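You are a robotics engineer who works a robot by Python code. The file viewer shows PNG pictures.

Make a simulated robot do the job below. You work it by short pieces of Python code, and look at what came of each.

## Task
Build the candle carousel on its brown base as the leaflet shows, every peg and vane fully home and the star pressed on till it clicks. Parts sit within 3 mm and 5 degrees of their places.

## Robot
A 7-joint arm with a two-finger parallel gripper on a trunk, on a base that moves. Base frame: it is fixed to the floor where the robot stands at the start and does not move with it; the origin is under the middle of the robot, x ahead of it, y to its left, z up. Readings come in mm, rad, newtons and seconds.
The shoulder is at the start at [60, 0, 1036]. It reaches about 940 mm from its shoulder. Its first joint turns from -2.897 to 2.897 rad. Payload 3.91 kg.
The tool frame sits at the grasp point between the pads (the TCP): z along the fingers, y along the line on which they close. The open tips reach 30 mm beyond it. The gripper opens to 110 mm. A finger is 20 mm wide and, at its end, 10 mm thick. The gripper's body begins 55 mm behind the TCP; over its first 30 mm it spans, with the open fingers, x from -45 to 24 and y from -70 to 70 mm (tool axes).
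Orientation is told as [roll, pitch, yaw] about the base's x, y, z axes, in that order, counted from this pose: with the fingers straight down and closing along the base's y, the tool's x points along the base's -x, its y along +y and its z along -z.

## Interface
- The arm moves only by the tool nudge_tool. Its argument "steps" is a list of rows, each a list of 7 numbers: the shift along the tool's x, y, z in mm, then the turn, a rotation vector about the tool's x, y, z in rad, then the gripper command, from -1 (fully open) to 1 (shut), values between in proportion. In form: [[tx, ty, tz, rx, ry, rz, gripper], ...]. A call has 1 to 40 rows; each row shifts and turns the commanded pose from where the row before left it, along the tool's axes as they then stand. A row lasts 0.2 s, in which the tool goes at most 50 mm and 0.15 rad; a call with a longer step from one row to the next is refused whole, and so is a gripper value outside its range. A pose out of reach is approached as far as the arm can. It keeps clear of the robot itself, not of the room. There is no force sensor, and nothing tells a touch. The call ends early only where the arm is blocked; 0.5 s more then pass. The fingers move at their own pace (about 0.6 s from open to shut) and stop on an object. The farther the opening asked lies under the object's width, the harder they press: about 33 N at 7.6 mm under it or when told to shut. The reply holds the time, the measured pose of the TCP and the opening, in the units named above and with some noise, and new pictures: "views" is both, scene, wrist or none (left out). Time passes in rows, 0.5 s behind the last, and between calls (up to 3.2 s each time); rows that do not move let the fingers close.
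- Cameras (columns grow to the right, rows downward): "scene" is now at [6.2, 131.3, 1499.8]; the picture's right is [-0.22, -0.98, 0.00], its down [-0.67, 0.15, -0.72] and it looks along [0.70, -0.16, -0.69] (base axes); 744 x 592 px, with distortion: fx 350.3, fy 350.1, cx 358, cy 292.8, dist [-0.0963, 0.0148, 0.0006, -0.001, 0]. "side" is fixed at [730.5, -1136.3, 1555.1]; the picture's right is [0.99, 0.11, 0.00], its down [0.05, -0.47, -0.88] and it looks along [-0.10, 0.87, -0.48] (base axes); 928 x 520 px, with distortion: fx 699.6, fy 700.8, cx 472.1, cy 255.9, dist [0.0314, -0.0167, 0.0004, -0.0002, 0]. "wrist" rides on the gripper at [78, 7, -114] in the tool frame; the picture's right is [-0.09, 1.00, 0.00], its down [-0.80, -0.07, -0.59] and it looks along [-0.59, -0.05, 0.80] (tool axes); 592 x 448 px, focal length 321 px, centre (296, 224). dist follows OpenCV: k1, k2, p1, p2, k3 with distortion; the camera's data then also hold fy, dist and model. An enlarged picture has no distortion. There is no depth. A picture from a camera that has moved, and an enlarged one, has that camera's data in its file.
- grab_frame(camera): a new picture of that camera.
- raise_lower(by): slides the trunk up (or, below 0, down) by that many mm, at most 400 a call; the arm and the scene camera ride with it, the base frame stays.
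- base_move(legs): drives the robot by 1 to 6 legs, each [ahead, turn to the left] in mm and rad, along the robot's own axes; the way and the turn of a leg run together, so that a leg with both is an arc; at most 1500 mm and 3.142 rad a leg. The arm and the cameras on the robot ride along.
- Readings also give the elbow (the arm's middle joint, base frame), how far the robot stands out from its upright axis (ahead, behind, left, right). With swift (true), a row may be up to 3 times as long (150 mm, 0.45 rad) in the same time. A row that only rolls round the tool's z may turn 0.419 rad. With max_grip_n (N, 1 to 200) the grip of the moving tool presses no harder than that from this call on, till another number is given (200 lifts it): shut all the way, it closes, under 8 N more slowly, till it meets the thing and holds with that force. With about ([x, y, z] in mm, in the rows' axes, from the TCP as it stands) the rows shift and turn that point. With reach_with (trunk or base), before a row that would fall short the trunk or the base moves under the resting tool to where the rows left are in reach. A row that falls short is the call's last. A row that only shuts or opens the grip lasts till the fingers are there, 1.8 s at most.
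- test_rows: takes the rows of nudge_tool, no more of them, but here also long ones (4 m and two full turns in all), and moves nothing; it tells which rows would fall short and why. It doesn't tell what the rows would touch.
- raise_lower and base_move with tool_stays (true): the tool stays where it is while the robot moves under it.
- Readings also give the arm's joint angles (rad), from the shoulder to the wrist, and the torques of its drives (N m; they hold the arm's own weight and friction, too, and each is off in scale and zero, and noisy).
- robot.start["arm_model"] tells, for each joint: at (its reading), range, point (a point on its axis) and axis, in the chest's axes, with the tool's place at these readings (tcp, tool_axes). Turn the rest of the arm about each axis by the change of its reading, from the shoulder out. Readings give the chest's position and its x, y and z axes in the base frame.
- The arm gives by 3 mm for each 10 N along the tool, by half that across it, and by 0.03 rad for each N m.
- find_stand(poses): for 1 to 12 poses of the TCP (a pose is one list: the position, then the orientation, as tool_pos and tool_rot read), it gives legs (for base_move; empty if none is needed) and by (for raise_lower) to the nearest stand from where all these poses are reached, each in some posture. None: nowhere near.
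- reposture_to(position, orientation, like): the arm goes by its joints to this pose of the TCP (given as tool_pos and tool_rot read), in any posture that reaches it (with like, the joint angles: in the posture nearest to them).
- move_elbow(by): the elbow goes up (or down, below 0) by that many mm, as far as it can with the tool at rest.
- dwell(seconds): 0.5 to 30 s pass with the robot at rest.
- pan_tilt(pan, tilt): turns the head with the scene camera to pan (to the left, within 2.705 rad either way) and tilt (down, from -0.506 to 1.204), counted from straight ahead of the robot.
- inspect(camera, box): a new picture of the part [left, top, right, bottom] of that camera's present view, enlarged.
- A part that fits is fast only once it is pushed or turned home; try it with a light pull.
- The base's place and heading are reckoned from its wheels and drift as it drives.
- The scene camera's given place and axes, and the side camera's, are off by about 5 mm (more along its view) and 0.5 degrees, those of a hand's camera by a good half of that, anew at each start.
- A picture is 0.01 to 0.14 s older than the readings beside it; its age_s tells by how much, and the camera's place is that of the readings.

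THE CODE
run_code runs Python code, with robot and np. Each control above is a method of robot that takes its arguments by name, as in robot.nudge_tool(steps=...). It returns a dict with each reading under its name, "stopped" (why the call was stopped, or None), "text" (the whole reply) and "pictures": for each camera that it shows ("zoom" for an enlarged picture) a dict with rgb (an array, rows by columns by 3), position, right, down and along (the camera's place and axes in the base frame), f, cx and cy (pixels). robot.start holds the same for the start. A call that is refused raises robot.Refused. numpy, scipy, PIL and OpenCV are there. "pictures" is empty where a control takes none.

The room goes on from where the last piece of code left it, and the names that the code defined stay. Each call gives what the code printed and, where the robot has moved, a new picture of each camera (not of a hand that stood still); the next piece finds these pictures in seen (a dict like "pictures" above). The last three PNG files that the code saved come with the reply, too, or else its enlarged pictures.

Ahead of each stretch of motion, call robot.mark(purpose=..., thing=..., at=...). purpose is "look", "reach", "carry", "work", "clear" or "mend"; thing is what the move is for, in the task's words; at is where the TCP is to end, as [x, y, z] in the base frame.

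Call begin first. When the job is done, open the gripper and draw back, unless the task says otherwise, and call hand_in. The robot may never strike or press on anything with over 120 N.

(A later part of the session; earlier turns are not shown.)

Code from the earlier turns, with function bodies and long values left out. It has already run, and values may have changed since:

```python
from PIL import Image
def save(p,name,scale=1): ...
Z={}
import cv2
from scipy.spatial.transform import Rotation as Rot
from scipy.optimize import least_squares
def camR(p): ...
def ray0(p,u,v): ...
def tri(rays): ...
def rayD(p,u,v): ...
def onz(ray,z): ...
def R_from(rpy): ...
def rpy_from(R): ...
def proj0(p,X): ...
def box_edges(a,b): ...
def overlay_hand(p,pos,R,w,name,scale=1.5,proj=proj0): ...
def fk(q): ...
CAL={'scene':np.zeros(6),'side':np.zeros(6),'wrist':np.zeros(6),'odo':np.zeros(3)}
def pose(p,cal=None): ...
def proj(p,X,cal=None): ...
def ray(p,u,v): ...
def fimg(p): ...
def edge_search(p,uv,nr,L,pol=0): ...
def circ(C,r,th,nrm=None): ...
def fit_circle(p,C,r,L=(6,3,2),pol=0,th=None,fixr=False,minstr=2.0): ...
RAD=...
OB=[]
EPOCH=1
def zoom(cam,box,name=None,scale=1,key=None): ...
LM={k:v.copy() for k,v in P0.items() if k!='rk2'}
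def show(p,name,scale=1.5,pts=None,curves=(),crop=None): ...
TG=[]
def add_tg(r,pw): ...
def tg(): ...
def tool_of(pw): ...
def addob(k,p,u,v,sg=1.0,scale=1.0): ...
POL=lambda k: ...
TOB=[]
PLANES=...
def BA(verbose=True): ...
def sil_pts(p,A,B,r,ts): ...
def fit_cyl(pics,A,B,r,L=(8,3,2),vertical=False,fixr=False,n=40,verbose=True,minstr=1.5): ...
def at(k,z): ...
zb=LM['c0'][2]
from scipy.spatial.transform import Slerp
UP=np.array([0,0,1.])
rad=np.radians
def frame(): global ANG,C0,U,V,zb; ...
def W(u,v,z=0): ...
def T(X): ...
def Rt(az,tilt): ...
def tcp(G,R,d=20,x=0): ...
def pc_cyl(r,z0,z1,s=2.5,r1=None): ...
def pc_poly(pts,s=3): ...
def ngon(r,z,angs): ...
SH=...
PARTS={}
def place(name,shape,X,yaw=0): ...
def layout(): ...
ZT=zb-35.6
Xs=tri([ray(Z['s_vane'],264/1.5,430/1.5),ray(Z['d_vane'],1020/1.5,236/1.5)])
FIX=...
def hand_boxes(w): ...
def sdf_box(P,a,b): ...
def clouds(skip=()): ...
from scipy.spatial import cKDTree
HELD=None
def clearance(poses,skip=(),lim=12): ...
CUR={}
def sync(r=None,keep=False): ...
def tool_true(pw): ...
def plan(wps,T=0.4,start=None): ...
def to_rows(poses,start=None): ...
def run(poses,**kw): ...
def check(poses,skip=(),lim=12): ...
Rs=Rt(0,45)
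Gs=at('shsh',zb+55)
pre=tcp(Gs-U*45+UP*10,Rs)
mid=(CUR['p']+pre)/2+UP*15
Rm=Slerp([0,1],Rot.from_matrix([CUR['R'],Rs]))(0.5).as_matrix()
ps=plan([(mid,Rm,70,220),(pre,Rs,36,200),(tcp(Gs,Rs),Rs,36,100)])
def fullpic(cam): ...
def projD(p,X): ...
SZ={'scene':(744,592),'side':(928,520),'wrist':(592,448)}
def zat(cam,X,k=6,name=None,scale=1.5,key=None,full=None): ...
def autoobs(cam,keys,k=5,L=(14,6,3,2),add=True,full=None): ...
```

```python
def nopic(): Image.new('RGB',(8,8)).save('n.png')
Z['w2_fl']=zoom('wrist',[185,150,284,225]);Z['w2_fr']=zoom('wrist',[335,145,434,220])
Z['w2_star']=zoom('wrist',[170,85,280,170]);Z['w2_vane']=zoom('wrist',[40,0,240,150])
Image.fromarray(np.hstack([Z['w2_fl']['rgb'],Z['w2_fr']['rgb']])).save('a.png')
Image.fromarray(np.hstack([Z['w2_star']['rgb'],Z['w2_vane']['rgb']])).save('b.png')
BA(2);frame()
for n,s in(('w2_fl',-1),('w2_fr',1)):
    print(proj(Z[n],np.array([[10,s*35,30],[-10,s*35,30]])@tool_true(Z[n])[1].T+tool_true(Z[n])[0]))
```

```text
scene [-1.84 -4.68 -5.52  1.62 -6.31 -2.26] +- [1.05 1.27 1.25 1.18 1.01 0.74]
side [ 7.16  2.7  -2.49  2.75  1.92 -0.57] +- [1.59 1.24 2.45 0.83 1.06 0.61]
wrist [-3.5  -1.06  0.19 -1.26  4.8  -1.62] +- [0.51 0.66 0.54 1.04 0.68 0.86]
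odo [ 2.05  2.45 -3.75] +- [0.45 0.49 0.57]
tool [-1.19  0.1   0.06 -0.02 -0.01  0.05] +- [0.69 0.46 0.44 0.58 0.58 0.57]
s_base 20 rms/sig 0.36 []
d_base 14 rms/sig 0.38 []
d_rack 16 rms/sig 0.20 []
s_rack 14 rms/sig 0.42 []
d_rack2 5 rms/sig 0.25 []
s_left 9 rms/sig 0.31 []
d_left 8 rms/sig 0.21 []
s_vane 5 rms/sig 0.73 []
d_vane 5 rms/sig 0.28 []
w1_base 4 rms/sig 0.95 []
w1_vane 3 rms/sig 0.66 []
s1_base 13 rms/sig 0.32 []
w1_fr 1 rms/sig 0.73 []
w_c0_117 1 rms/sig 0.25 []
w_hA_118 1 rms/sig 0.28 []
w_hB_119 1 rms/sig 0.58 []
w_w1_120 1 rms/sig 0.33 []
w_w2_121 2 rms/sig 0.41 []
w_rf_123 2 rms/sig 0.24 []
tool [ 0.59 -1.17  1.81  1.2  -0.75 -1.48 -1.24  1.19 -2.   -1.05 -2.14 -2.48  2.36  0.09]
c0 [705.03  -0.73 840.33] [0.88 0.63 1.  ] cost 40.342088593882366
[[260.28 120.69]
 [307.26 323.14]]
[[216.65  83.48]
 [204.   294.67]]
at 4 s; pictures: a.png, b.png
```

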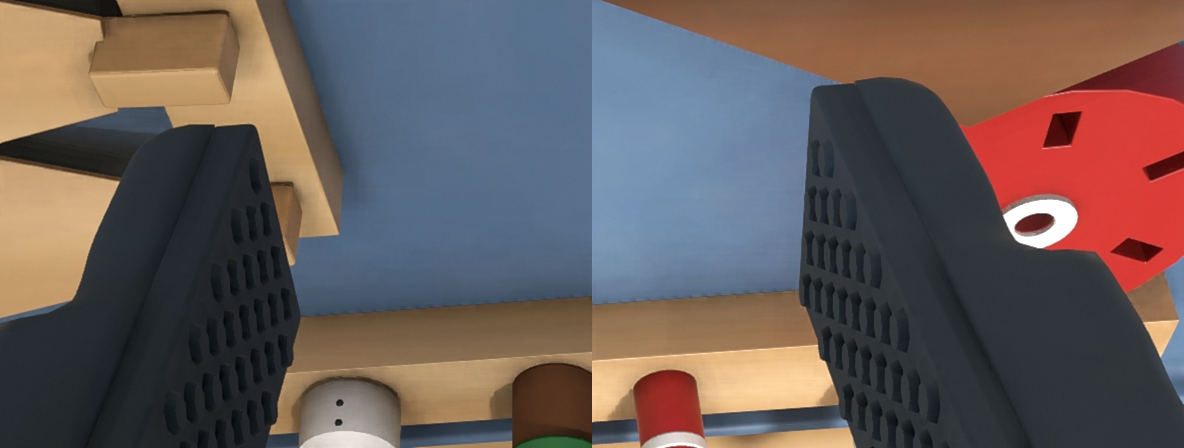

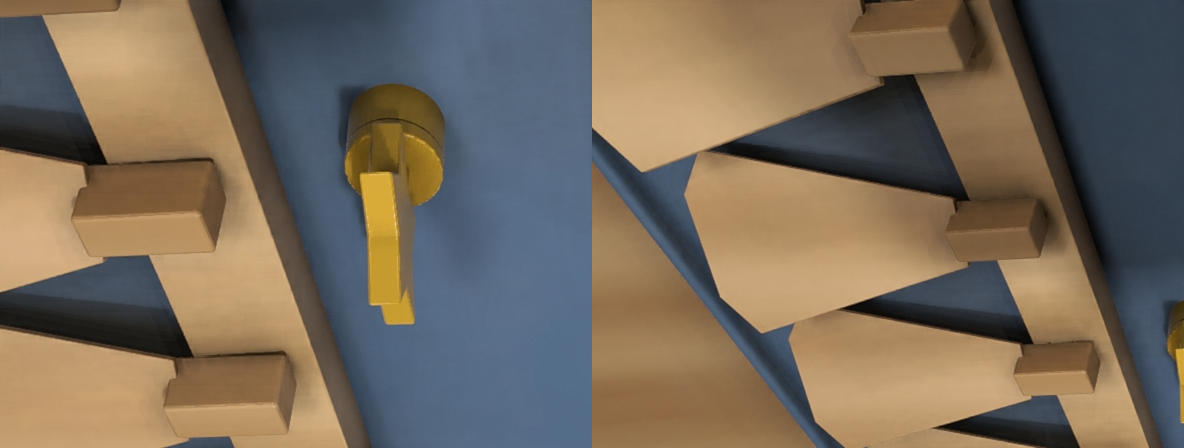

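```python
def relayout_fixed():
    global FIX
    FIX={'tray':np.array([W(u,v,-35.6) for u in np.arange(-150,280,6) for v in np.arange(-320,300,6)]),
 'rack':np.array([W(u,v,-18.5) for u in np.arange(224,250,3) for v in np.arange(-272,72,3)]),
 'vrack':np.array([W(u,v,-18.5) for u in np.arange(-120,171,3) for v in np.arange(-216,-190,3)]),
 'leaflet':np.array([W(-170+170*t,v,-40+265*t) for t in np.linspace(0,1,40) for v in np.arange(315,500,8)]),
 'wall':np.array([W(375,v,z) for z in np.arange(-30,400,15) for v in np.arange(-400,400,15)])}
# keep part places in tray coordinates, so that they follow the calibration
PT={'base':('base',(0,0,0),0),'shaft':('shaft',(236.7,-99.8,-18.5),0),'post1':('post',(236.5,54.4,-18.5),0),'post2':('post',(236.5,3,-18.5),0),'post3':('post',(236.5,-48.4,-18.5),0),
 'tree1':('tree',(236.7,-151.3,-18.5),0),'snow':('snow',(236.7,-202.7,-18.5),0),'tree2':('tree',(236.7,-254.2,-18.5),0),'plate':('plate',(33.7,207.6,-35.6),0),'roof':('roof',(167.2,192.7,-35.6),0),
 'hub':('hub',(175.3,27.2,-35.6),0),'cand1':('candle',(-96,253.6,-35.6),0),'cand2':('candle',(-86.8,195.8,-35.6),0),'cand3':('candle',(-94.7,137.6,-35.6),0),'star':('star',(56.2,-165.1,-35.6),0)}
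for i in range(6): PT['vane%d'%(i+1)]=('vane',(-103.5+51.3*i,-196.5,-18.5),-90)
def relayout():
    frame()
    for k,(s,x,y) in PT.items(): place(k,s,W(*x),y)
    relayout_fixed()
relayout();sync()
Rs=Rt(0,45);Gs=W(236.7,-99.8,55);pre=tcp(Gs-U*45+UP*10,Rs)
r=run(plan([(pre,Rs,36,200)]))
zat('wrist',W(236.7,-99.8,20),2.2,'a.png',1.5,key='w3_shaft')
zat('side',tcp(Gs,Rs)-U*60+UP*20,4,'b.png',1.3,key='d3_grip')
show(Z['w3_shaft'],'a.png',1.6,curves=[np.array([W(236.7,v,-18.5),W(236.7,v,100)]) for v in (-99.8,-48.4,-151.3)])
overlay_hand(Z['d3_grip'],CUR['p'],CUR['R'],36,'b.png',1.3,proj=proj)
```

```text
t 6.3 rows 8 stop None TCP(uvz) [ 176.19 -100.94   80.5 ] err [-1.37 -1.14  1.35] rot mrad [-1.4   2.27 -4.47] w 35.8 q [ 0.64  0.76  0.31  1.65  1.21  0.12 -1.64] chest z 1034.9
at 6 s; pictures: scene, wrist, side, a.png, b.png
```

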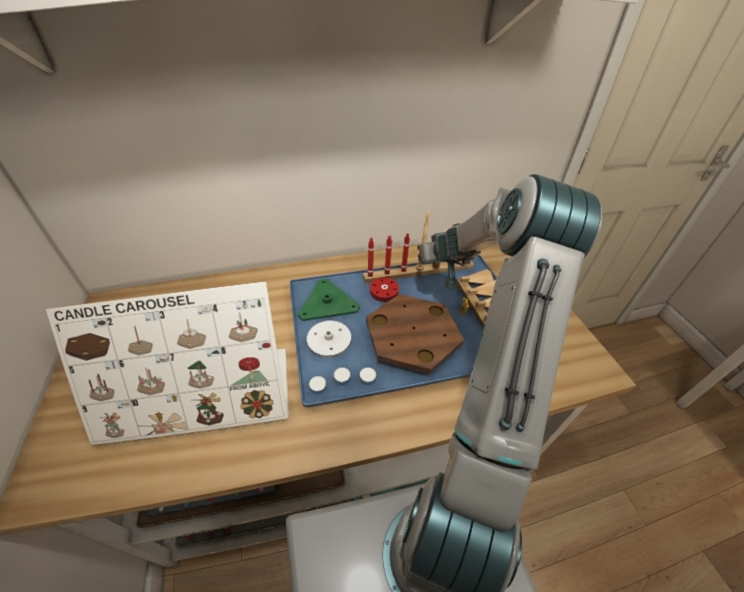

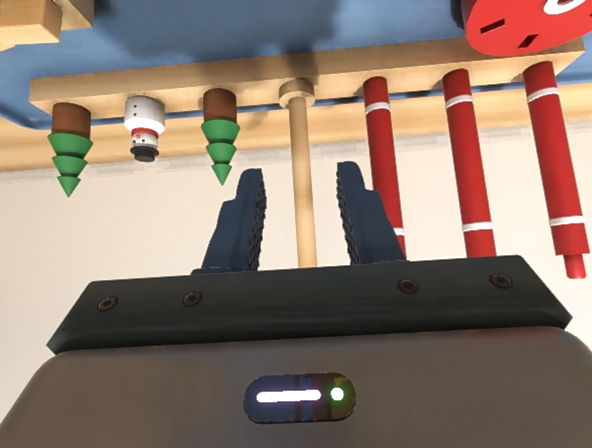

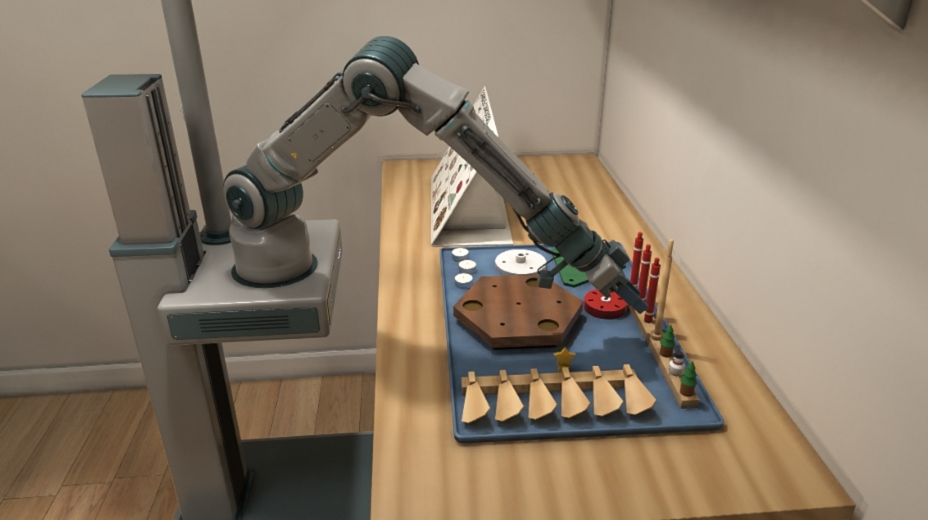

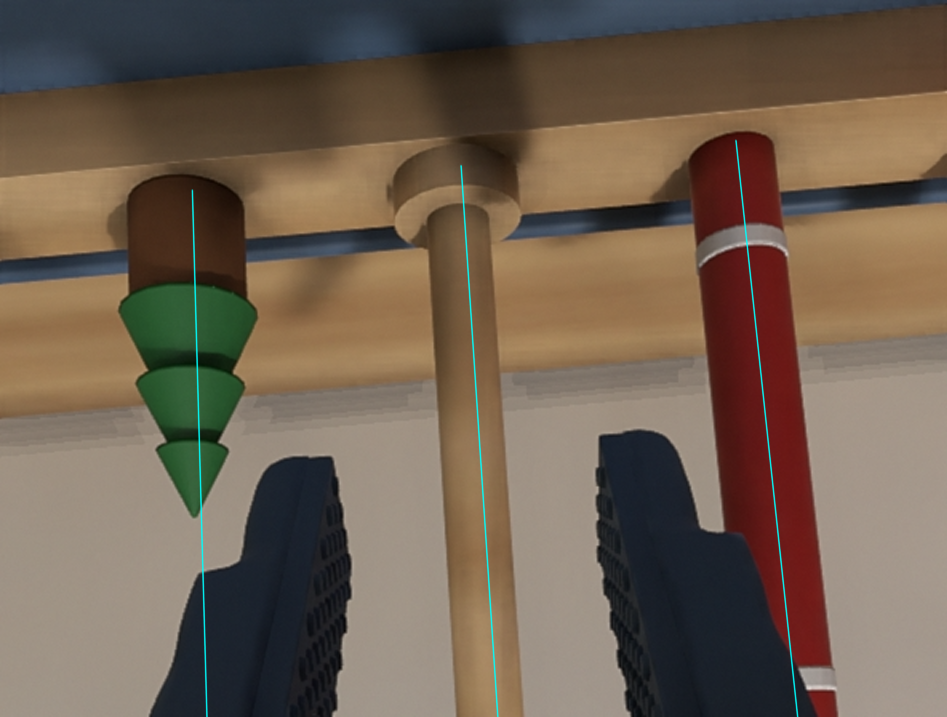

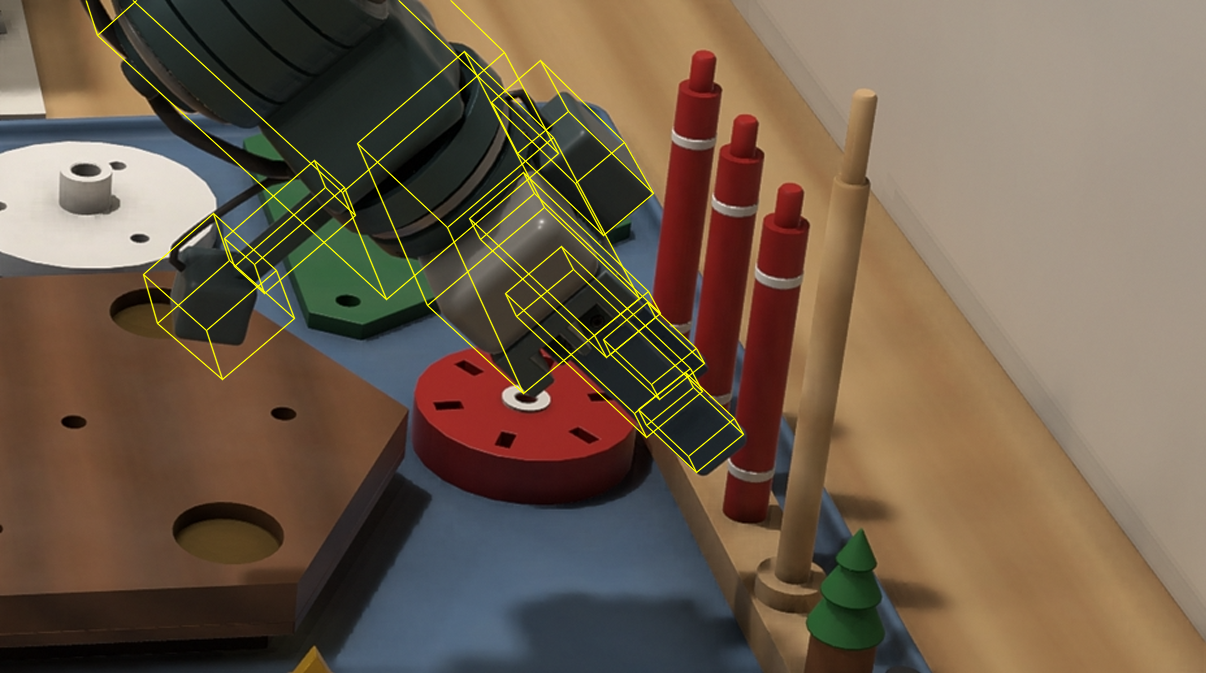

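```python
PINS={}
def add_axis(key,pics,xy,z0,z1,r,sgmm=0.1):
    for e,z in(('lo',z0),('hi',z1)):
        k=key+'_'+e
        if k not in LM: LM[k]=np.r_[xy[:2],zb+z];PINS[k]=z
    for p in pics:
        A,B,rr=fit_cyl([p],LM[key+'_lo'],LM[key+'_hi'],r,verbose=False,L=(8,3,2))
        for k,X in((key+'_lo',A),(key+'_hi',B)):
            uv=proj(p,X)[0];t=proj(p,X+UP)[0]-uv;t/=np.linalg.norm(t);n=np.array([t[1],-t[0]])
            if uv.min()<0 or uv[0]>p['rgb'].shape[1] or uv[1]>p['rgb'].shape[0]: continue
            sg=max(0.3,sgmm*p['f']/np.linalg.norm(X-p['position']))
            OB.append((k,p,uv,np.array([n/sg,0*t])))
def BA(verbose=1,nuis=(0.15,0.5),freef=False,usetool=1.0):
    keys=list(LM);ix={k:i for i,k in enumerate(keys)};groups={};stops={}
    for k,p,uv,sg in OB:
        if k not in ix: continue
        g=groups.setdefault(id(p),[p,[],[],[]]);g[1].append(ix[k]);g[2].append(uv);g[3].append(np.eye(2)/sg if np.isscalar(sg) else sg)
        if p['cam']=='wrist': stops.setdefault(tuple(p['position']),len(stops))
    for g in groups.values(): g[2]=np.array(g[2]);g[3]=np.array(g[3])
    tob=[(tool_of(pw)[1],tool_of(pw)[0],X,p,uv,sg*usetool) for X,pw,p,uv,sg in TOB];ns=len(stops);N=28+6*ns
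    x0=np.r_[CAL['scene'],CAL['side'],CAL['wrist'],CAL['odo'],CAL['tool'],0,np.zeros(6*ns),np.concatenate([LM[k] for k in keys])]
    pr=np.r_[4,4,8,7,7,7, 6,6,9,8,8,8, 2.5,2.5,4,5,5,5, 4,4,5, np.ones(3)*0.8/len(TG)**.5,np.ones(3)*1.0/len(TG)**.5,20 if freef else 0.01,np.tile(np.repeat(nuis,3),ns)]
    def unpack(x): return {'scene':x[:6],'side':x[6:12],'wrist':x[12:18],'odo':x[18:21],'tool':x[21:27]},x[N:].reshape(-1,3)
    def res(x,parts=False):
        cal,X=unpack(x);out=[];nu=x[28:N].reshape(-1,6)
        for p,i,uv,Wm in groups.values():
            if p['cam']=='wrist':
                q=proj(p,X[i],{**cal,'wrist':cal['wrist']+nu[stops[tuple(p['position'])]]});q=(q-[p['cx'],p['cy']])*(1+x[27]*1e-3)+[p['cx'],p['cy']]
            else: q=proj(p,X[i],cal)
            out.append(np.einsum('nij,nj->ni',Wm,q-uv).ravel())
        for R,o,Xt,p,uv,sg in tob:
            Xt=Xt+cal['tool'][:3]+np.cross(cal['tool'][3:]*1e-3,Xt);out.append((proj(p,R@Xt+o,cal)[0]-uv)/sg)
        if parts: return out
        for pl in PLANES:
            z=X[[ix[k] for k in pl],2];out.append((z-z.mean())/(0.05 if pl[0]=='c0' else 0.2))
        out.append(np.array([(X[ix[k],2]-X[ix['c0'],2]-z)/0.1 for k,z in PINS.items()]))
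        out.append(x[:N]/pr);return np.concatenate(out)
    so=least_squares(res,x0,loss='soft_l1',f_scale=2.0,x_scale='jac',max_nfev=25)
    cal,X=unpack(so.x);CAL.update(cal)
    for k in keys: LM[k]=X[ix[k]]
    sd=np.sqrt(np.diag(np.linalg.pinv(so.jac.T@so.jac)));sc,sX=unpack(sd)
    if verbose:
        for k in cal: print(k,cal[k],'+-',sc[k])
        out=res(so.x,True)
        if verbose>1:
          print([(p['name'],round(float(np.sqrt((e**2).mean())),1),[keys[i[j//2]] for j in np.where(abs(e)>3)[0]]) for (p,i,uv,sg),e in zip(groups.values(),out) if np.sqrt((e**2).mean())>0.9])
          print('tool',np.array(out[len(groups):]).ravel());print('nuis',so.x[28:N].reshape(-1,6),'f',so.x[27])
    print('c0',LM['c0'],sX[ix['c0']],'cost',round(so.cost,1));relayout()
Z['w3_posts']=zoom('wrist',[340,40,592,290]);Z['w3_figs']=zoom('wrist',[20,50,260,210]);Z['w3_hub']=zoom('wrist',[450,0,592,100])
fx=[Z[k] for k in('s_rack','s1_rack','d_rack')]
add_axis('Ash',fx+[Z['w3_shaft']],LM['shsh'],15,85,5.9)
for i in (1,2,3): add_axis('Ap%d'%i,fx+[Z['w3_posts']],LM['p%dtop'%i],5,45,7.8)
add_axis('Ashtop',fx,LM['shsh'],110,138,5.9)
show(Z['w3_figs'],'a.png',1.6,{k:LM[k] for k in('t1top','t2top','rk1','rk1b')});show(Z['w3_hub'],'b.png',1.2,LM)
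```

```text
at 6 s; pictures: a.png, b.png
```

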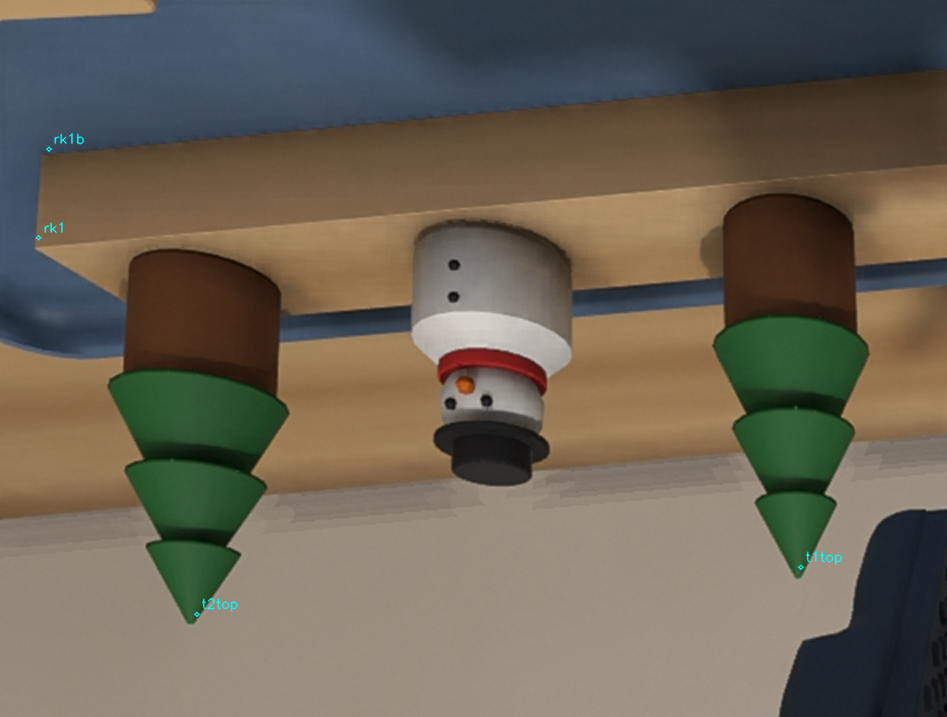

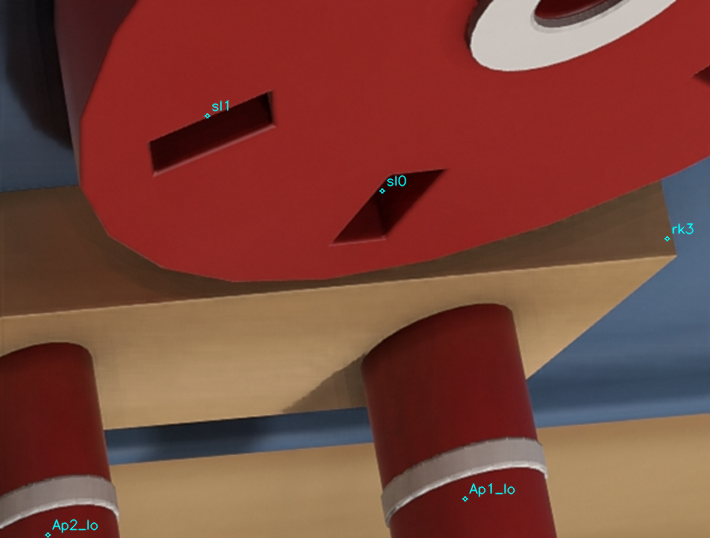

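```python
for k,u,v in [('t1top',798.5,579),('t2top',191,625),('rk1',35,247),('rk1b',42,156)]: addob(k,Z['w3_figs'],u,v,1.5,1.6)
addob('sl1',Z['w3_hub'],(150+272+275+153)/4,(143+91+124+175)/4,2,1.2);addob('sl0',Z['w3_hub'],(331+388+446+385)/4,(244+174+168+239)/4,2,1.2)
addob('rk3',Z['w3_hub'],677,254,2,1.2)
BA(2)
print('--- without gripper ties, with free focal length');BA(2,usetool=30,freef=True)
nopic()
```

```text
scene [-0.75 -4.31 -5.93  2.01 -6.11 -1.34] +- [0.97 1.08 1.03 1.01 0.89 0.81]
side [ 3.74  1.79 -0.25  3.    3.12 -0.79] +- [1.55 1.04 1.59 0.75 1.17 0.6 ]
wrist [-3.67 -1.5  -1.56 -1.91  4.72 -1.36] +- [0.47 0.49 0.5  1.07 0.72 0.94]
odo [ 2.4   2.54 -3.76] +- [0.33 0.35 0.35]
tool [-0.24  0.08 -0.36 -0.02  0.01  0.04] +- [0.39 0.4  0.42 0.5  0.5  0.5 ]
[]
tool [ 1.39 -1.07  2.51  1.07 -1.4  -1.34 -1.81  1.08 -1.32 -0.47 -1.32 -1.71  1.73  0.07]
nuis [[ 0.02 -0.05  0.07  0.23  0.08 -0.42]
 [-0.03  0.21 -0.23 -0.54 -0.07  0.7 ]
 [-0.01 -0.11 -0.    0.24  0.01 -0.18]] f -1.3350073193831187e-05
c0 [703.07  -1.52 842.31] [0.52 0.5  0.66] cost 43.6
--- without gripper ties, with free focal length
scene [-2.55 -4.74 -3.82  2.29 -5.05 -1.52] +- [2.14 1.92 1.66 1.11 0.95 0.85]
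side [ 4.45 -0.72  6.32  3.02  2.44 -0.27] +- [1.85 1.89 3.17 0.81 1.24 0.66]
wrist [-1.73  0.14 -3.51 -0.92  5.53 -1.51] +- [1.99 1.63 0.92 1.21 0.87 0.99]
odo [ 2.95  3.11 -3.79] +- [0.68 0.51 0.35]
tool [-0.01  0.02 -0.01 -0.   -0.   -0.  ] +- [0.4 0.4 0.4 0.5 0.5 0.5]
[]
tool [-0.12 -0.21 -0.08 -0.15 -0.39 -0.21 -0.38 -0.14 -0.08  0.09 -0.09  0.07  0.16  0.07]
nuis [[ 0.02 -0.04  0.05  0.16  0.12 -0.38]
 [-0.01  0.1  -0.07 -0.3   0.03  0.55]
 [-0.01 -0.05  0.01  0.12 -0.09 -0.14]] f 4.491144058162684
c0 [702.18   0.05 844.73] [0.97 1.98 1.93] cost 25.4
at 6 s; pictures: n.png
```

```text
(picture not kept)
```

```python
for i in range(4):
    X=TOB[i][0];TOB[i]=(np.array([np.sign(X[0])*9.6,np.sign(X[1])*55.45,29.8]),)+TOB[i][1:]
TOB[6]=(np.array([9.6,55.4,29.8]),)+TOB[6][1:]
BA(2);sync()
LOG=[]
def run(poses,start=None,**kw):
    s=start or (CUR['p'],CUR['R'])
    rows=to_rows(poses,s);p0,R0_=CUR['p'],CUR['R'];r=robot.nudge_tool(steps=rows,views='none',**kw)
    CUR['w']=poses[-1][2];CUR['goal']=poses[-1];sync(r)
    e=CUR['p']-poses[-1][0];er=Rot.from_matrix(CUR['R']@poses[-1][1].T).as_rotvec()*1e3
    LOG.append(dict(rows=rows,pw=CUR['pw'],r=r))
    uvz=lambda e:np.array([e@U,e@V,e[2]])
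    print('t',r['time'],'rows',len(rows),'stop',r['stopped'],'TCP',T(CUR['p']),'err',uvz(e),'mrad',uvz(er).round(1),'w',r['gripper_width'],'q',np.array(r['joint angles']),'tq',np.array(r['joint torques']).round(1))
    if r['stopped']: print(r['text'])
    return r
Rs=Rt(0,45);Gs=at('Ash_lo',zb+55)
print('now',T(CUR['p']),Rot.from_matrix(CUR['R']@Rs.T).as_rotvec()*1e3)
r=run(plan([(tcp(Gs,Rs),Rs,28,100)]))
p=zat('wrist',Gs-UP*15,2.5,key='w4')
A,B,rr=fit_cyl([p],Gs-UP*55,Gs+UP*15,5.88,fixr=True)
print('in tool',(A-CUR['p'])@CUR['R'],(B-CUR['p'])@CUR['R'])
show(p,'a.png',1.4,curves=[np.array([[0,0,20],[0,0,-40]])@CUR['R'].T+CUR['p']])
```

```text
scene [-0.98 -4.44 -5.98  1.78 -5.72 -1.37] +- [0.95 1.06 1.02 1.   0.87 0.8 ]
side [ 3.75  1.79  0.49  3.18  2.89 -0.57] +- [1.53 1.02 1.55 0.74 1.16 0.59]
wrist [-3.61 -1.28 -2.02 -1.33  4.63 -1.45] +- [0.45 0.46 0.46 1.05 0.71 0.93]
odo [ 2.52  2.53 -3.73] +- [0.32 0.35 0.34]
tool [-0.25  0.07 -0.21 -0.03 -0.01  0.04] +- [0.39 0.4  0.39 0.5  0.5  0.49]
[('w1_base', 0.9, [])]
tool [ 0.62  0.19  1.03 -0.11 -0.71 -0.14 -0.8  -0.31 -1.13 -0.06 -1.13 -1.25  0.85 -0.38]
nuis [[ 0.02 -0.06  0.08  0.29  0.09 -0.42]
 [-0.03  0.2  -0.18 -0.59 -0.07  0.72]
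 [-0.01 -0.09  0.    0.19  0.01 -0.18]] f 2.93522060365506e-05
c0 [702.69  -1.55 842.64] [0.49 0.48 0.62] cost 33.5
now [ 177.88 -100.42   77.72] [-1.8   1.97 -3.51]
t 7.7 rows 5 stop None TCP [ 224.57 -100.02   67.23] err [-0.2   0.53 -1.91] mrad [-0.6  3.4  7.4] w 27.6 q [ 0.45  0.84  0.1   1.46  1.11  0.24 -1.43] tq [ -0.2 -35.    1.4  -8.8   0.3  -0.3   0. ]
  cyl [954.76 -56.69 842.64] [954.72 -56.65 912.64] d=11.76 [('w4', 0.01, 0.08, 80)]
in tool [38.07 -0.47 56.94] [-11.23  -0.46   7.26]
at 8 s; pictures: scene, wrist, side, a.png
```

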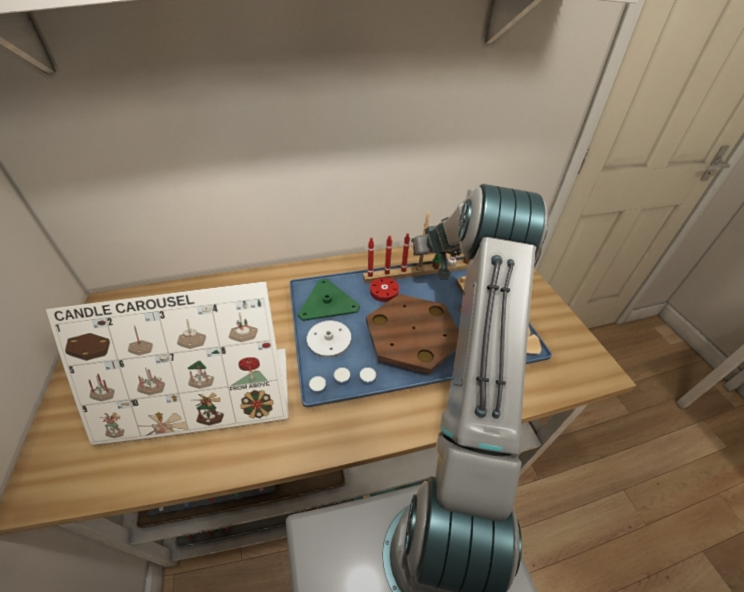

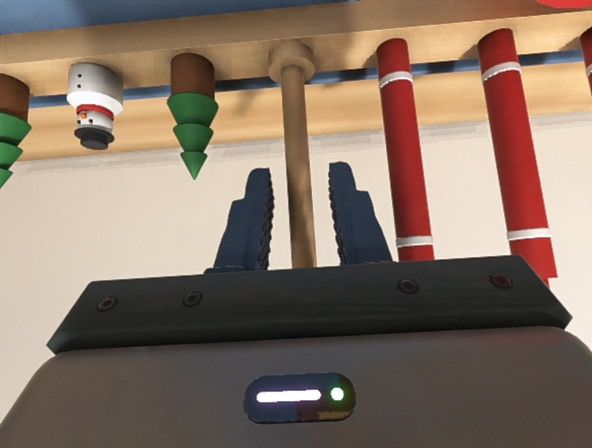

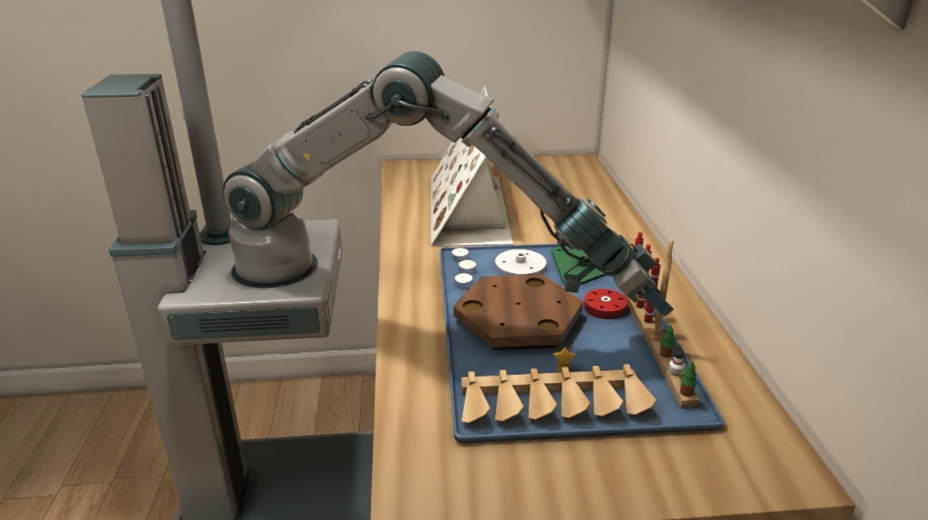

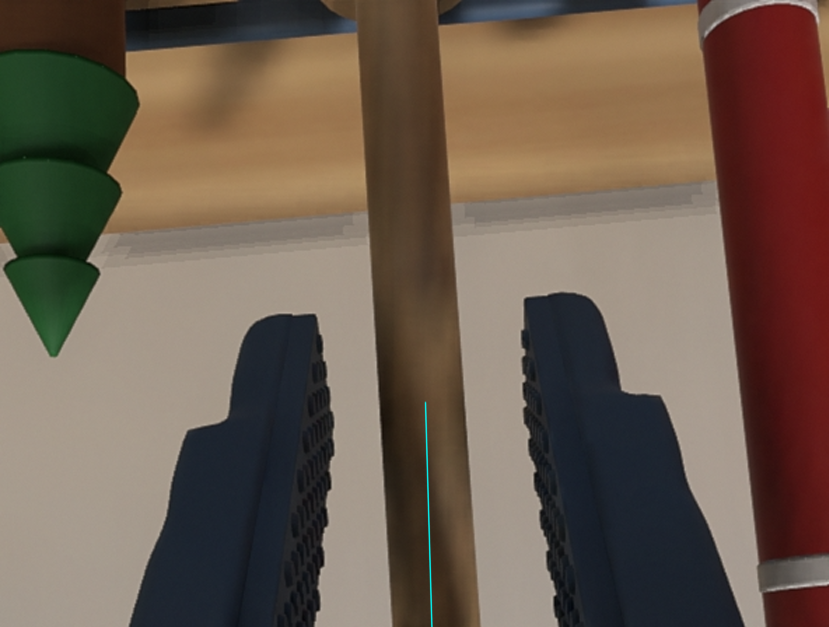

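```python
CMD={'p':CUR['p']-(U*-0.46+V*0.58+UP*-0.56),'R':Rot.from_rotvec(-1e-3*(U*-0.3+V*4+UP*3.2)).as_matrix()@CUR['R']}
uvz=lambda e:np.array([e@U,e@V,e[2]])
def cstart(): return (CMD['p'],CMD['R'],CUR['w'])
def P(wps,T=0.4): return plan(wps,T,start=cstart())
def run(poses,**kw):
    rows=to_rows(poses,(CMD['p'],CMD['R']));r=robot.nudge_tool(steps=rows,views='none',**kw)
    CUR['w']=poses[-1][2];CMD['p'],CMD['R']=poses[-1][0],poses[-1][1];sync(r)
    e=CUR['p']-CMD['p'];er=Rot.from_matrix(CUR['R']@CMD['R'].T).as_rotvec()*1e3
    LOG.append(dict(rows=rows,pw=CUR['pw'],r=r,e=e,er=er))
    print('t',r['time'],'rows',len(rows),'stop',r['stopped'],'TCP',T(CUR['p']),'err',uvz(e),'mrad',uvz(er).round(1),'w',r['gripper_width'],'q',np.array(r['joint angles']),'tq',np.array(r['joint torques']).round(1))
    if r['stopped']: print(r['text'])
    return r
def check(poses,skip=(),lim=12):
    print('rows',len(poses),'clear',clearance(poses,skip,lim))
    try: print(robot.test_rows(steps=to_rows(poses,(CMD['p'],CMD['R'])))['text'])
    except robot.Refused as e: print('refused',e)
def hold(name):
    global HELD
    s,X,Rp=PARTS[name];HELD=(name,CUR['R'].T@(X-CUR['p']),CUR['R'].T@Rp)
def mark(purpose,thing,X): robot.mark(purpose=purpose,thing=thing,at=[round(float(x),1) for x in X])
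p1=CMD['p']+CMD['R']@[0,-0.45,0]
r=run([(p1,CMD['R'],20),(p1,CMD['R'],0)])
place('shaft','shaft',at('Ash_lo',zb-18.5));hold('shaft');print(HELD[1])
def tool_for(X,R):
    """TCP so that the held part's origin is at X"""
    return np.array(X)-R@HELD[1]
Rc=CMD['R'];p0=CMD['p'];hov=tool_for(C0+UP*21,Rc)
ps=P([(p0+UP*22,None,None,45),(p0+UP*52+(hov-p0)*0.08,None,None,120),(hov+UP*14,None,None,200),(hov,None,None,60)]);check(ps)
```

```text
t 8.6 rows 2 stop None TCP [ 224.81 -100.83   67.43] err [-0.22  0.23 -0.36] mrad [3.1 3.9 4.7] w 10.6 q [ 0.45  0.85  0.1   1.46  1.11  0.24 -1.43] tq [  0.  -33.9   1.   -9.4   0.3  -0.2   0. ]
[50.56 -0.09 70.9 ]
rows 14 clear {'rack/held': (2.6, 0)}
every row is in reach
at 9 s; pictures: scene, wrist, side
```

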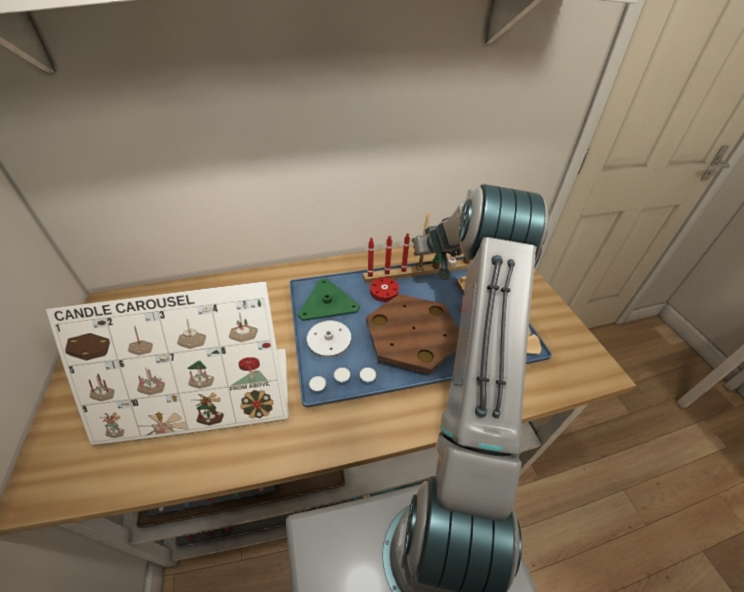

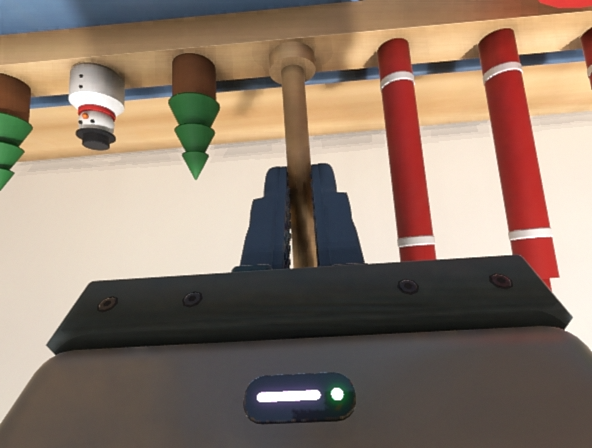

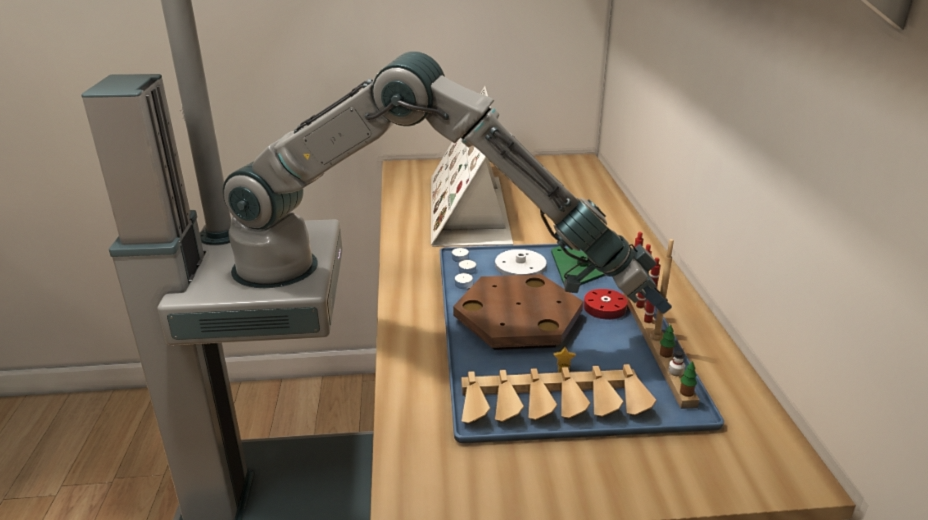

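```python
mark('carry','the spindle into the centre hole of the base',tool_for(C0,Rc))
r=run(ps)
def held_pose(): return CUR['p']+CUR['R']@HELD[1],CUR['R']@HELD[2]
def views(X,k=(6,6,4),cams=('side','scene','wrist')):
    return [zat(c,X,kk) for c,kk in zip(cams,k)]
def montage(pics,X,name='a.png',mm=45,px=480,curves=(),pts=None):
    out=[]
    for p in pics:
        if p is None: continue
        uv=proj(p,X)[0];h=mm/2*p['f']/((X-pose(p)[0])@pose(p)[1][:,2])
        s=px/(2*h);M=np.array([[s,0,-(uv[0]-h)*s+0.5*s-0.5],[0,s,-(uv[1]-h)*s+0.5*s-0.5]])
        im=cv2.warpAffine(p['rgb'],M,(px,px),flags=cv2.INTER_CUBIC)
        Tt=lambda q:(q-(uv-h))*s-0.5
        for c in curves:
            col=(0,255,255)
            if isinstance(c,tuple): c,col=c
            cv2.polylines(im,[(Tt(proj(p,c))*16).astype(np.int32)],False,col,1,cv2.LINE_AA,4)
        for k,Y in (pts or {}).items():
            q=Tt(proj(p,Y))[0];cv2.circle(im,(int(q[0]*16),int(q[1]*16)),32,(0,255,0),1,cv2.LINE_AA,4)
        if p['cam']=='wrist' and pose(p)[1][2,1]>0: im=im[::-1,::-1]
        out.append(im)
    Image.fromarray(np.hstack(out)).save(name)
X,Rp=held_pose();pics=views(C0+UP*20)
TH=np.linspace(0,2*np.pi,40)
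montage(pics,C0+UP*15,curves=[circ(C0,4.62,TH),np.array([X-Rp[:,2]*14,X+Rp[:,2]*30])],mm=55)
```

```text
t 12.1 rows 14 stop None TCP [-15.02  -1.3  106.4 ] err [-0.58 -1.36 -0.47] mrad [ 0.8  2.9 -0.5] w 10.6 q [ 0.35  0.29 -0.03  2.39  2.38  0.39 -2.68] tq [ -0.3 -17.7   0.5  -6.9   0.1   0.4   0.1]
at 12 s; pictures: scene, wrist, side, a.png
```

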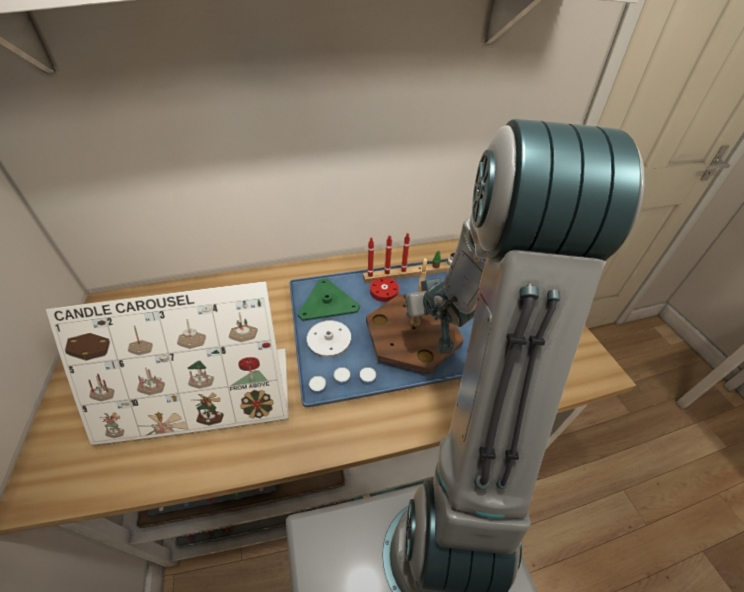

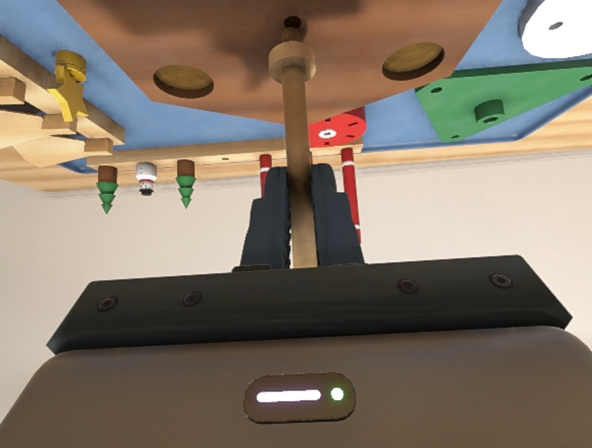

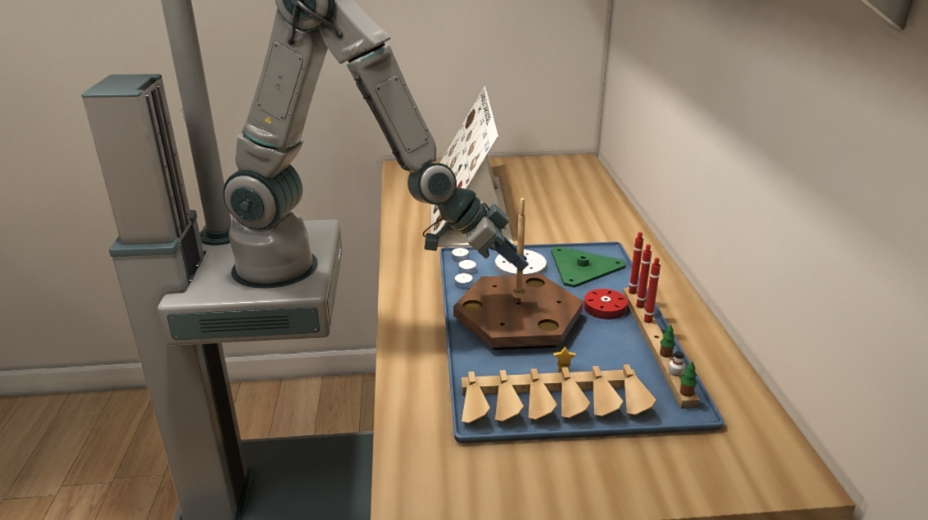

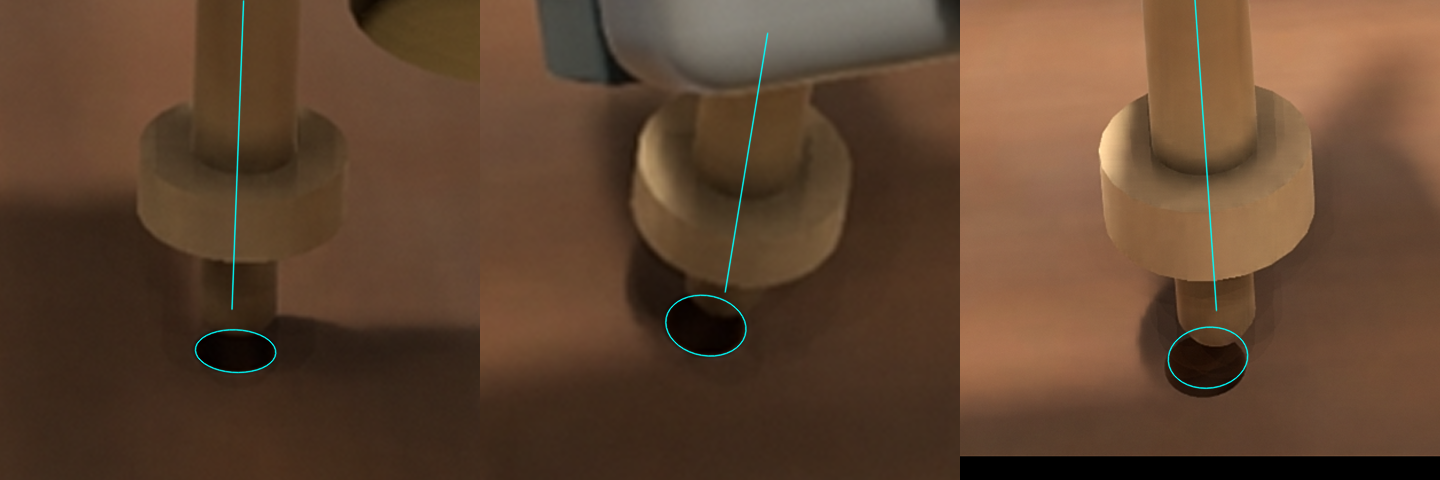

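```python
autoobs('wrist',['w1','w2','hub','pl1','rf','rfA','rfB','rfC'],k=4,L=(10,5,3,2))
th=np.linspace(ANG+rad(70),ANG+rad(290),50)
f=fit_circle(pics[2],C0,4.62,L=(10,5,3),pol=1,th=th,fixr=True);print(f['C']-C0,f['mad'],f['inl'])
OB.append(('c0',pics[2],f['uv'],0.6))
BA(2);sync()
X,Rp=held_pose();a=Rp[:,2]
ps_=[zat('side',X+a*100,3.6),zat('scene',X+a*100,6),zat('wrist',X+a*40,2.5)]
A,B,rr=fit_cyl([pics[0],ps_[0],ps_[2]],X+a*14,X+a*55,5.88)
A2,B2,rr=fit_cyl([ps_[0],ps_[1]],X+a*125,X+a*158,5.88,vertical=True)
A3,B3,rr=fit_cyl([pics[0],pics[2]],X-a*12,X-a*7,4.3,vertical=True,L=(6,3,2),minstr=0.7)
print(T(A),T(B),T(A2),T(B2),T(A3),T(X))
montage(ps_,X+a*90,mm=220,curves=[np.array([A,B]),np.array([A2,B2])])
```

```text
wrist w1 ok [-1.96  0.26  0.  ] 19.29 0.15 1.0
wrist w2 ok [-0.93  0.    0.  ] 19.38 0.17 1.0
wrist rfB ok [-0.96 -0.17  0.  ] 4.97 0.16 1.0
wrist hub ok [-2.32 -0.49  0.  ] 9.02 0.09 1.0
wrist pl1 ok [-0.4   0.34  0.  ] 3.92 0.12 1.0
wrist rf NO [-0.51 -0.03  0.  ] 6.47 0.36 0.9
wrist rfA ok [-0.93 -0.49  0.  ] 4.88 0.17 1.0
[-1.34  0.12  0.  ] 0.25067606899121686 0.94
scene [-1.26 -4.59 -6.81  1.41 -5.91 -1.41] +- [0.83 0.9  0.87 0.89 0.82 0.72]
side [ 4.44  2.75 -1.09  3.6   2.48 -0.6 ] +- [1.34 0.92 1.3  0.66 1.03 0.57]
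wrist [-3.79 -1.57 -1.58 -1.88  5.54 -2.67] +- [0.35 0.35 0.37 0.84 0.66 0.82]
odo [ 2.26  2.33 -3.72] +- [0.27 0.32 0.34]
tool [-0.07  0.05  0.12 -0.   -0.01 -0.  ] +- [0.28 0.3  0.28 0.38 0.38 0.37]
[]
tool [ 0.22  0.05  0.63 -0.14 -0.3   0.13 -0.51  0.05 -1.14 -0.33 -1.11 -1.63  0.9  -0.56]
nuis [[-0.05 -0.09  0.06  0.5  -0.25 -0.21]
 [-0.01  0.13 -0.31 -0.28 -0.36  1.92]
 [ 0.03 -0.19 -0.04  0.47 -0.01  0.07]
 [ 0.01  0.12  0.18 -0.74  0.83 -1.26]] f 5.87267859092363e-05
c0 [702.94  -1.35 841.93] [0.4  0.37 0.42] cost 47.1
  cyl [702.91  -2.99 876.76] [702.89  -2.84 917.76] d=11.65 [('side', 0.04, 0.13, 79), ('side', 0.11, 0.14, 79), ('wrist', -0.09, 0.19, 76)]
  cyl [702.59  -2.13 987.76] [ 702.54   -2.07 1020.76] d=11.93 [('side', 0.01, 0.06, 80), ('scene', -0.02, 0.06, 67)]
  cyl [702.93  -3.03 850.76] [702.92  -3.02 855.76] d=9.03 [('side', 0.32, 0.69, 40), ('wrist', -0.12, 0.19, 57)]
[-0.33 -1.61 34.83] [-0.32 -1.45 75.83] [ -0.49  -0.7  145.83] [ -0.53  -0.62 178.83] [-0.32 -1.64  8.83] [-1.01 -1.47 20.83]
at 12 s; pictures: a.png
```

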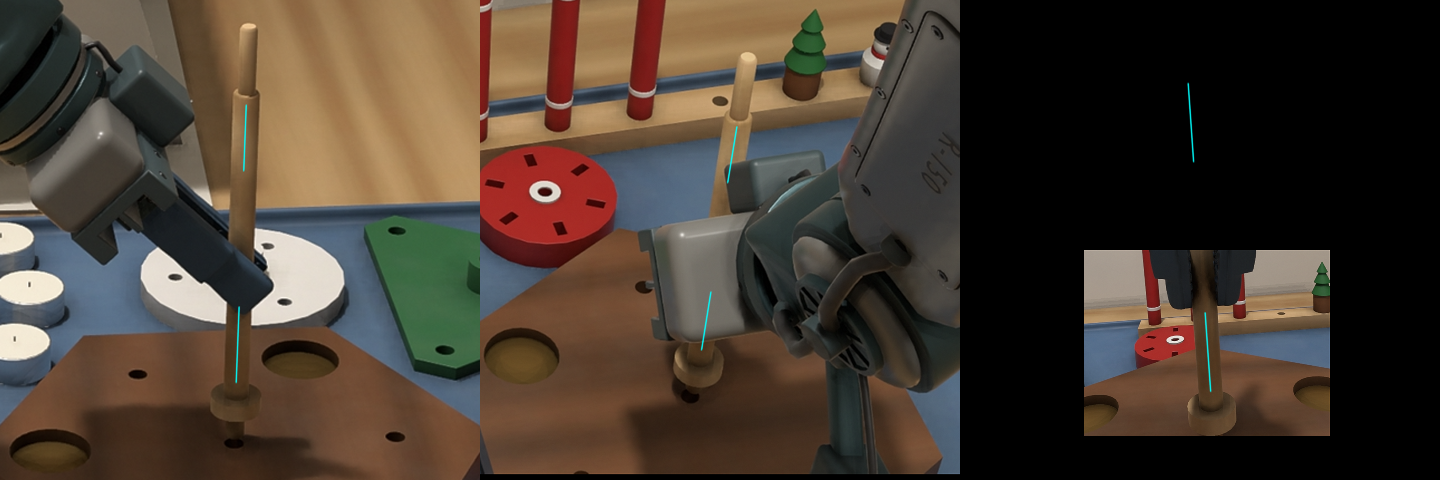

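```python
def set_held(X,a):
    """update the held part's pose in the tool from a measured origin X and axis a"""
    global HELD
    _,Rp=held_pose();a=a/np.linalg.norm(a);Q=Rot.from_rotvec(np.cross(Rp[:,2],a)).as_matrix()
    HELD=(HELD[0],CUR['R'].T@(X-CUR['p']),CUR['R'].T@Q@Rp)
def aim(Xt,fixtilt=1.0,yaw=0.0):
    """commanded pose that brings the held part's origin to Xt, upright, from the present tracking error"""
    X,Rp=held_pose();Q=Rot.from_rotvec(np.cross(Rp[:,2],UP)*fixtilt+UP*yaw).as_matrix()
    pn=np.array(Xt)+Q@(CUR['p']-X)
    return CMD['p']+(pn-CUR['p']),Q@CMD['R']
ax=(A2+B2)/2-(A+B)/2;ax/=np.linalg.norm(ax);ax=(ax+ (B-A)/np.linalg.norm(B-A))/2
set_held(A-ax*14,ax)
pc,Rc=aim(C0+UP*16.5)
r=run(P([(pc,Rc,None,15)],T=0.2))
X,Rp=held_pose();print(T(X),uvz(Rp[:,2])*1e3)
pics=views(C0+UP*20);a=Rp[:,2]
A,B,rr=fit_cyl([pics[0],pics[2]],X+a*14,X+a*45,5.88);print(T(A),T(B))
montage(pics,C0+UP*10,curves=[circ(C0,4.62,TH),np.array([X-a*14,X+a*30])],mm=40)
```

```text
t 12.9 rows 3 stop None TCP [-15.27  -0.13 103.23] err [-0.93 -1.22 -0.03] mrad [ 0.8 -1.9  0.6] w 10.6 q [ 0.35  0.3  -0.03  2.4   2.39  0.4  -2.69] tq [ -0.7 -18.3   0.   -6.3   0.2   0.5   0. ]
[-0.05  0.19 17.37] [ -4.74  -0.08 999.99]
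  cyl [702.14  -1.38 873.3 ] [701.87  -1.5  904.3 ] d=11.62 [('side', 0.2, 0.21, 80), ('wrist', -0.27, 0.39, 50)]
[-0.79  0.12 31.37] [-1.08  0.05 62.37]
at 13 s; pictures: scene, wrist, side, a.png
```

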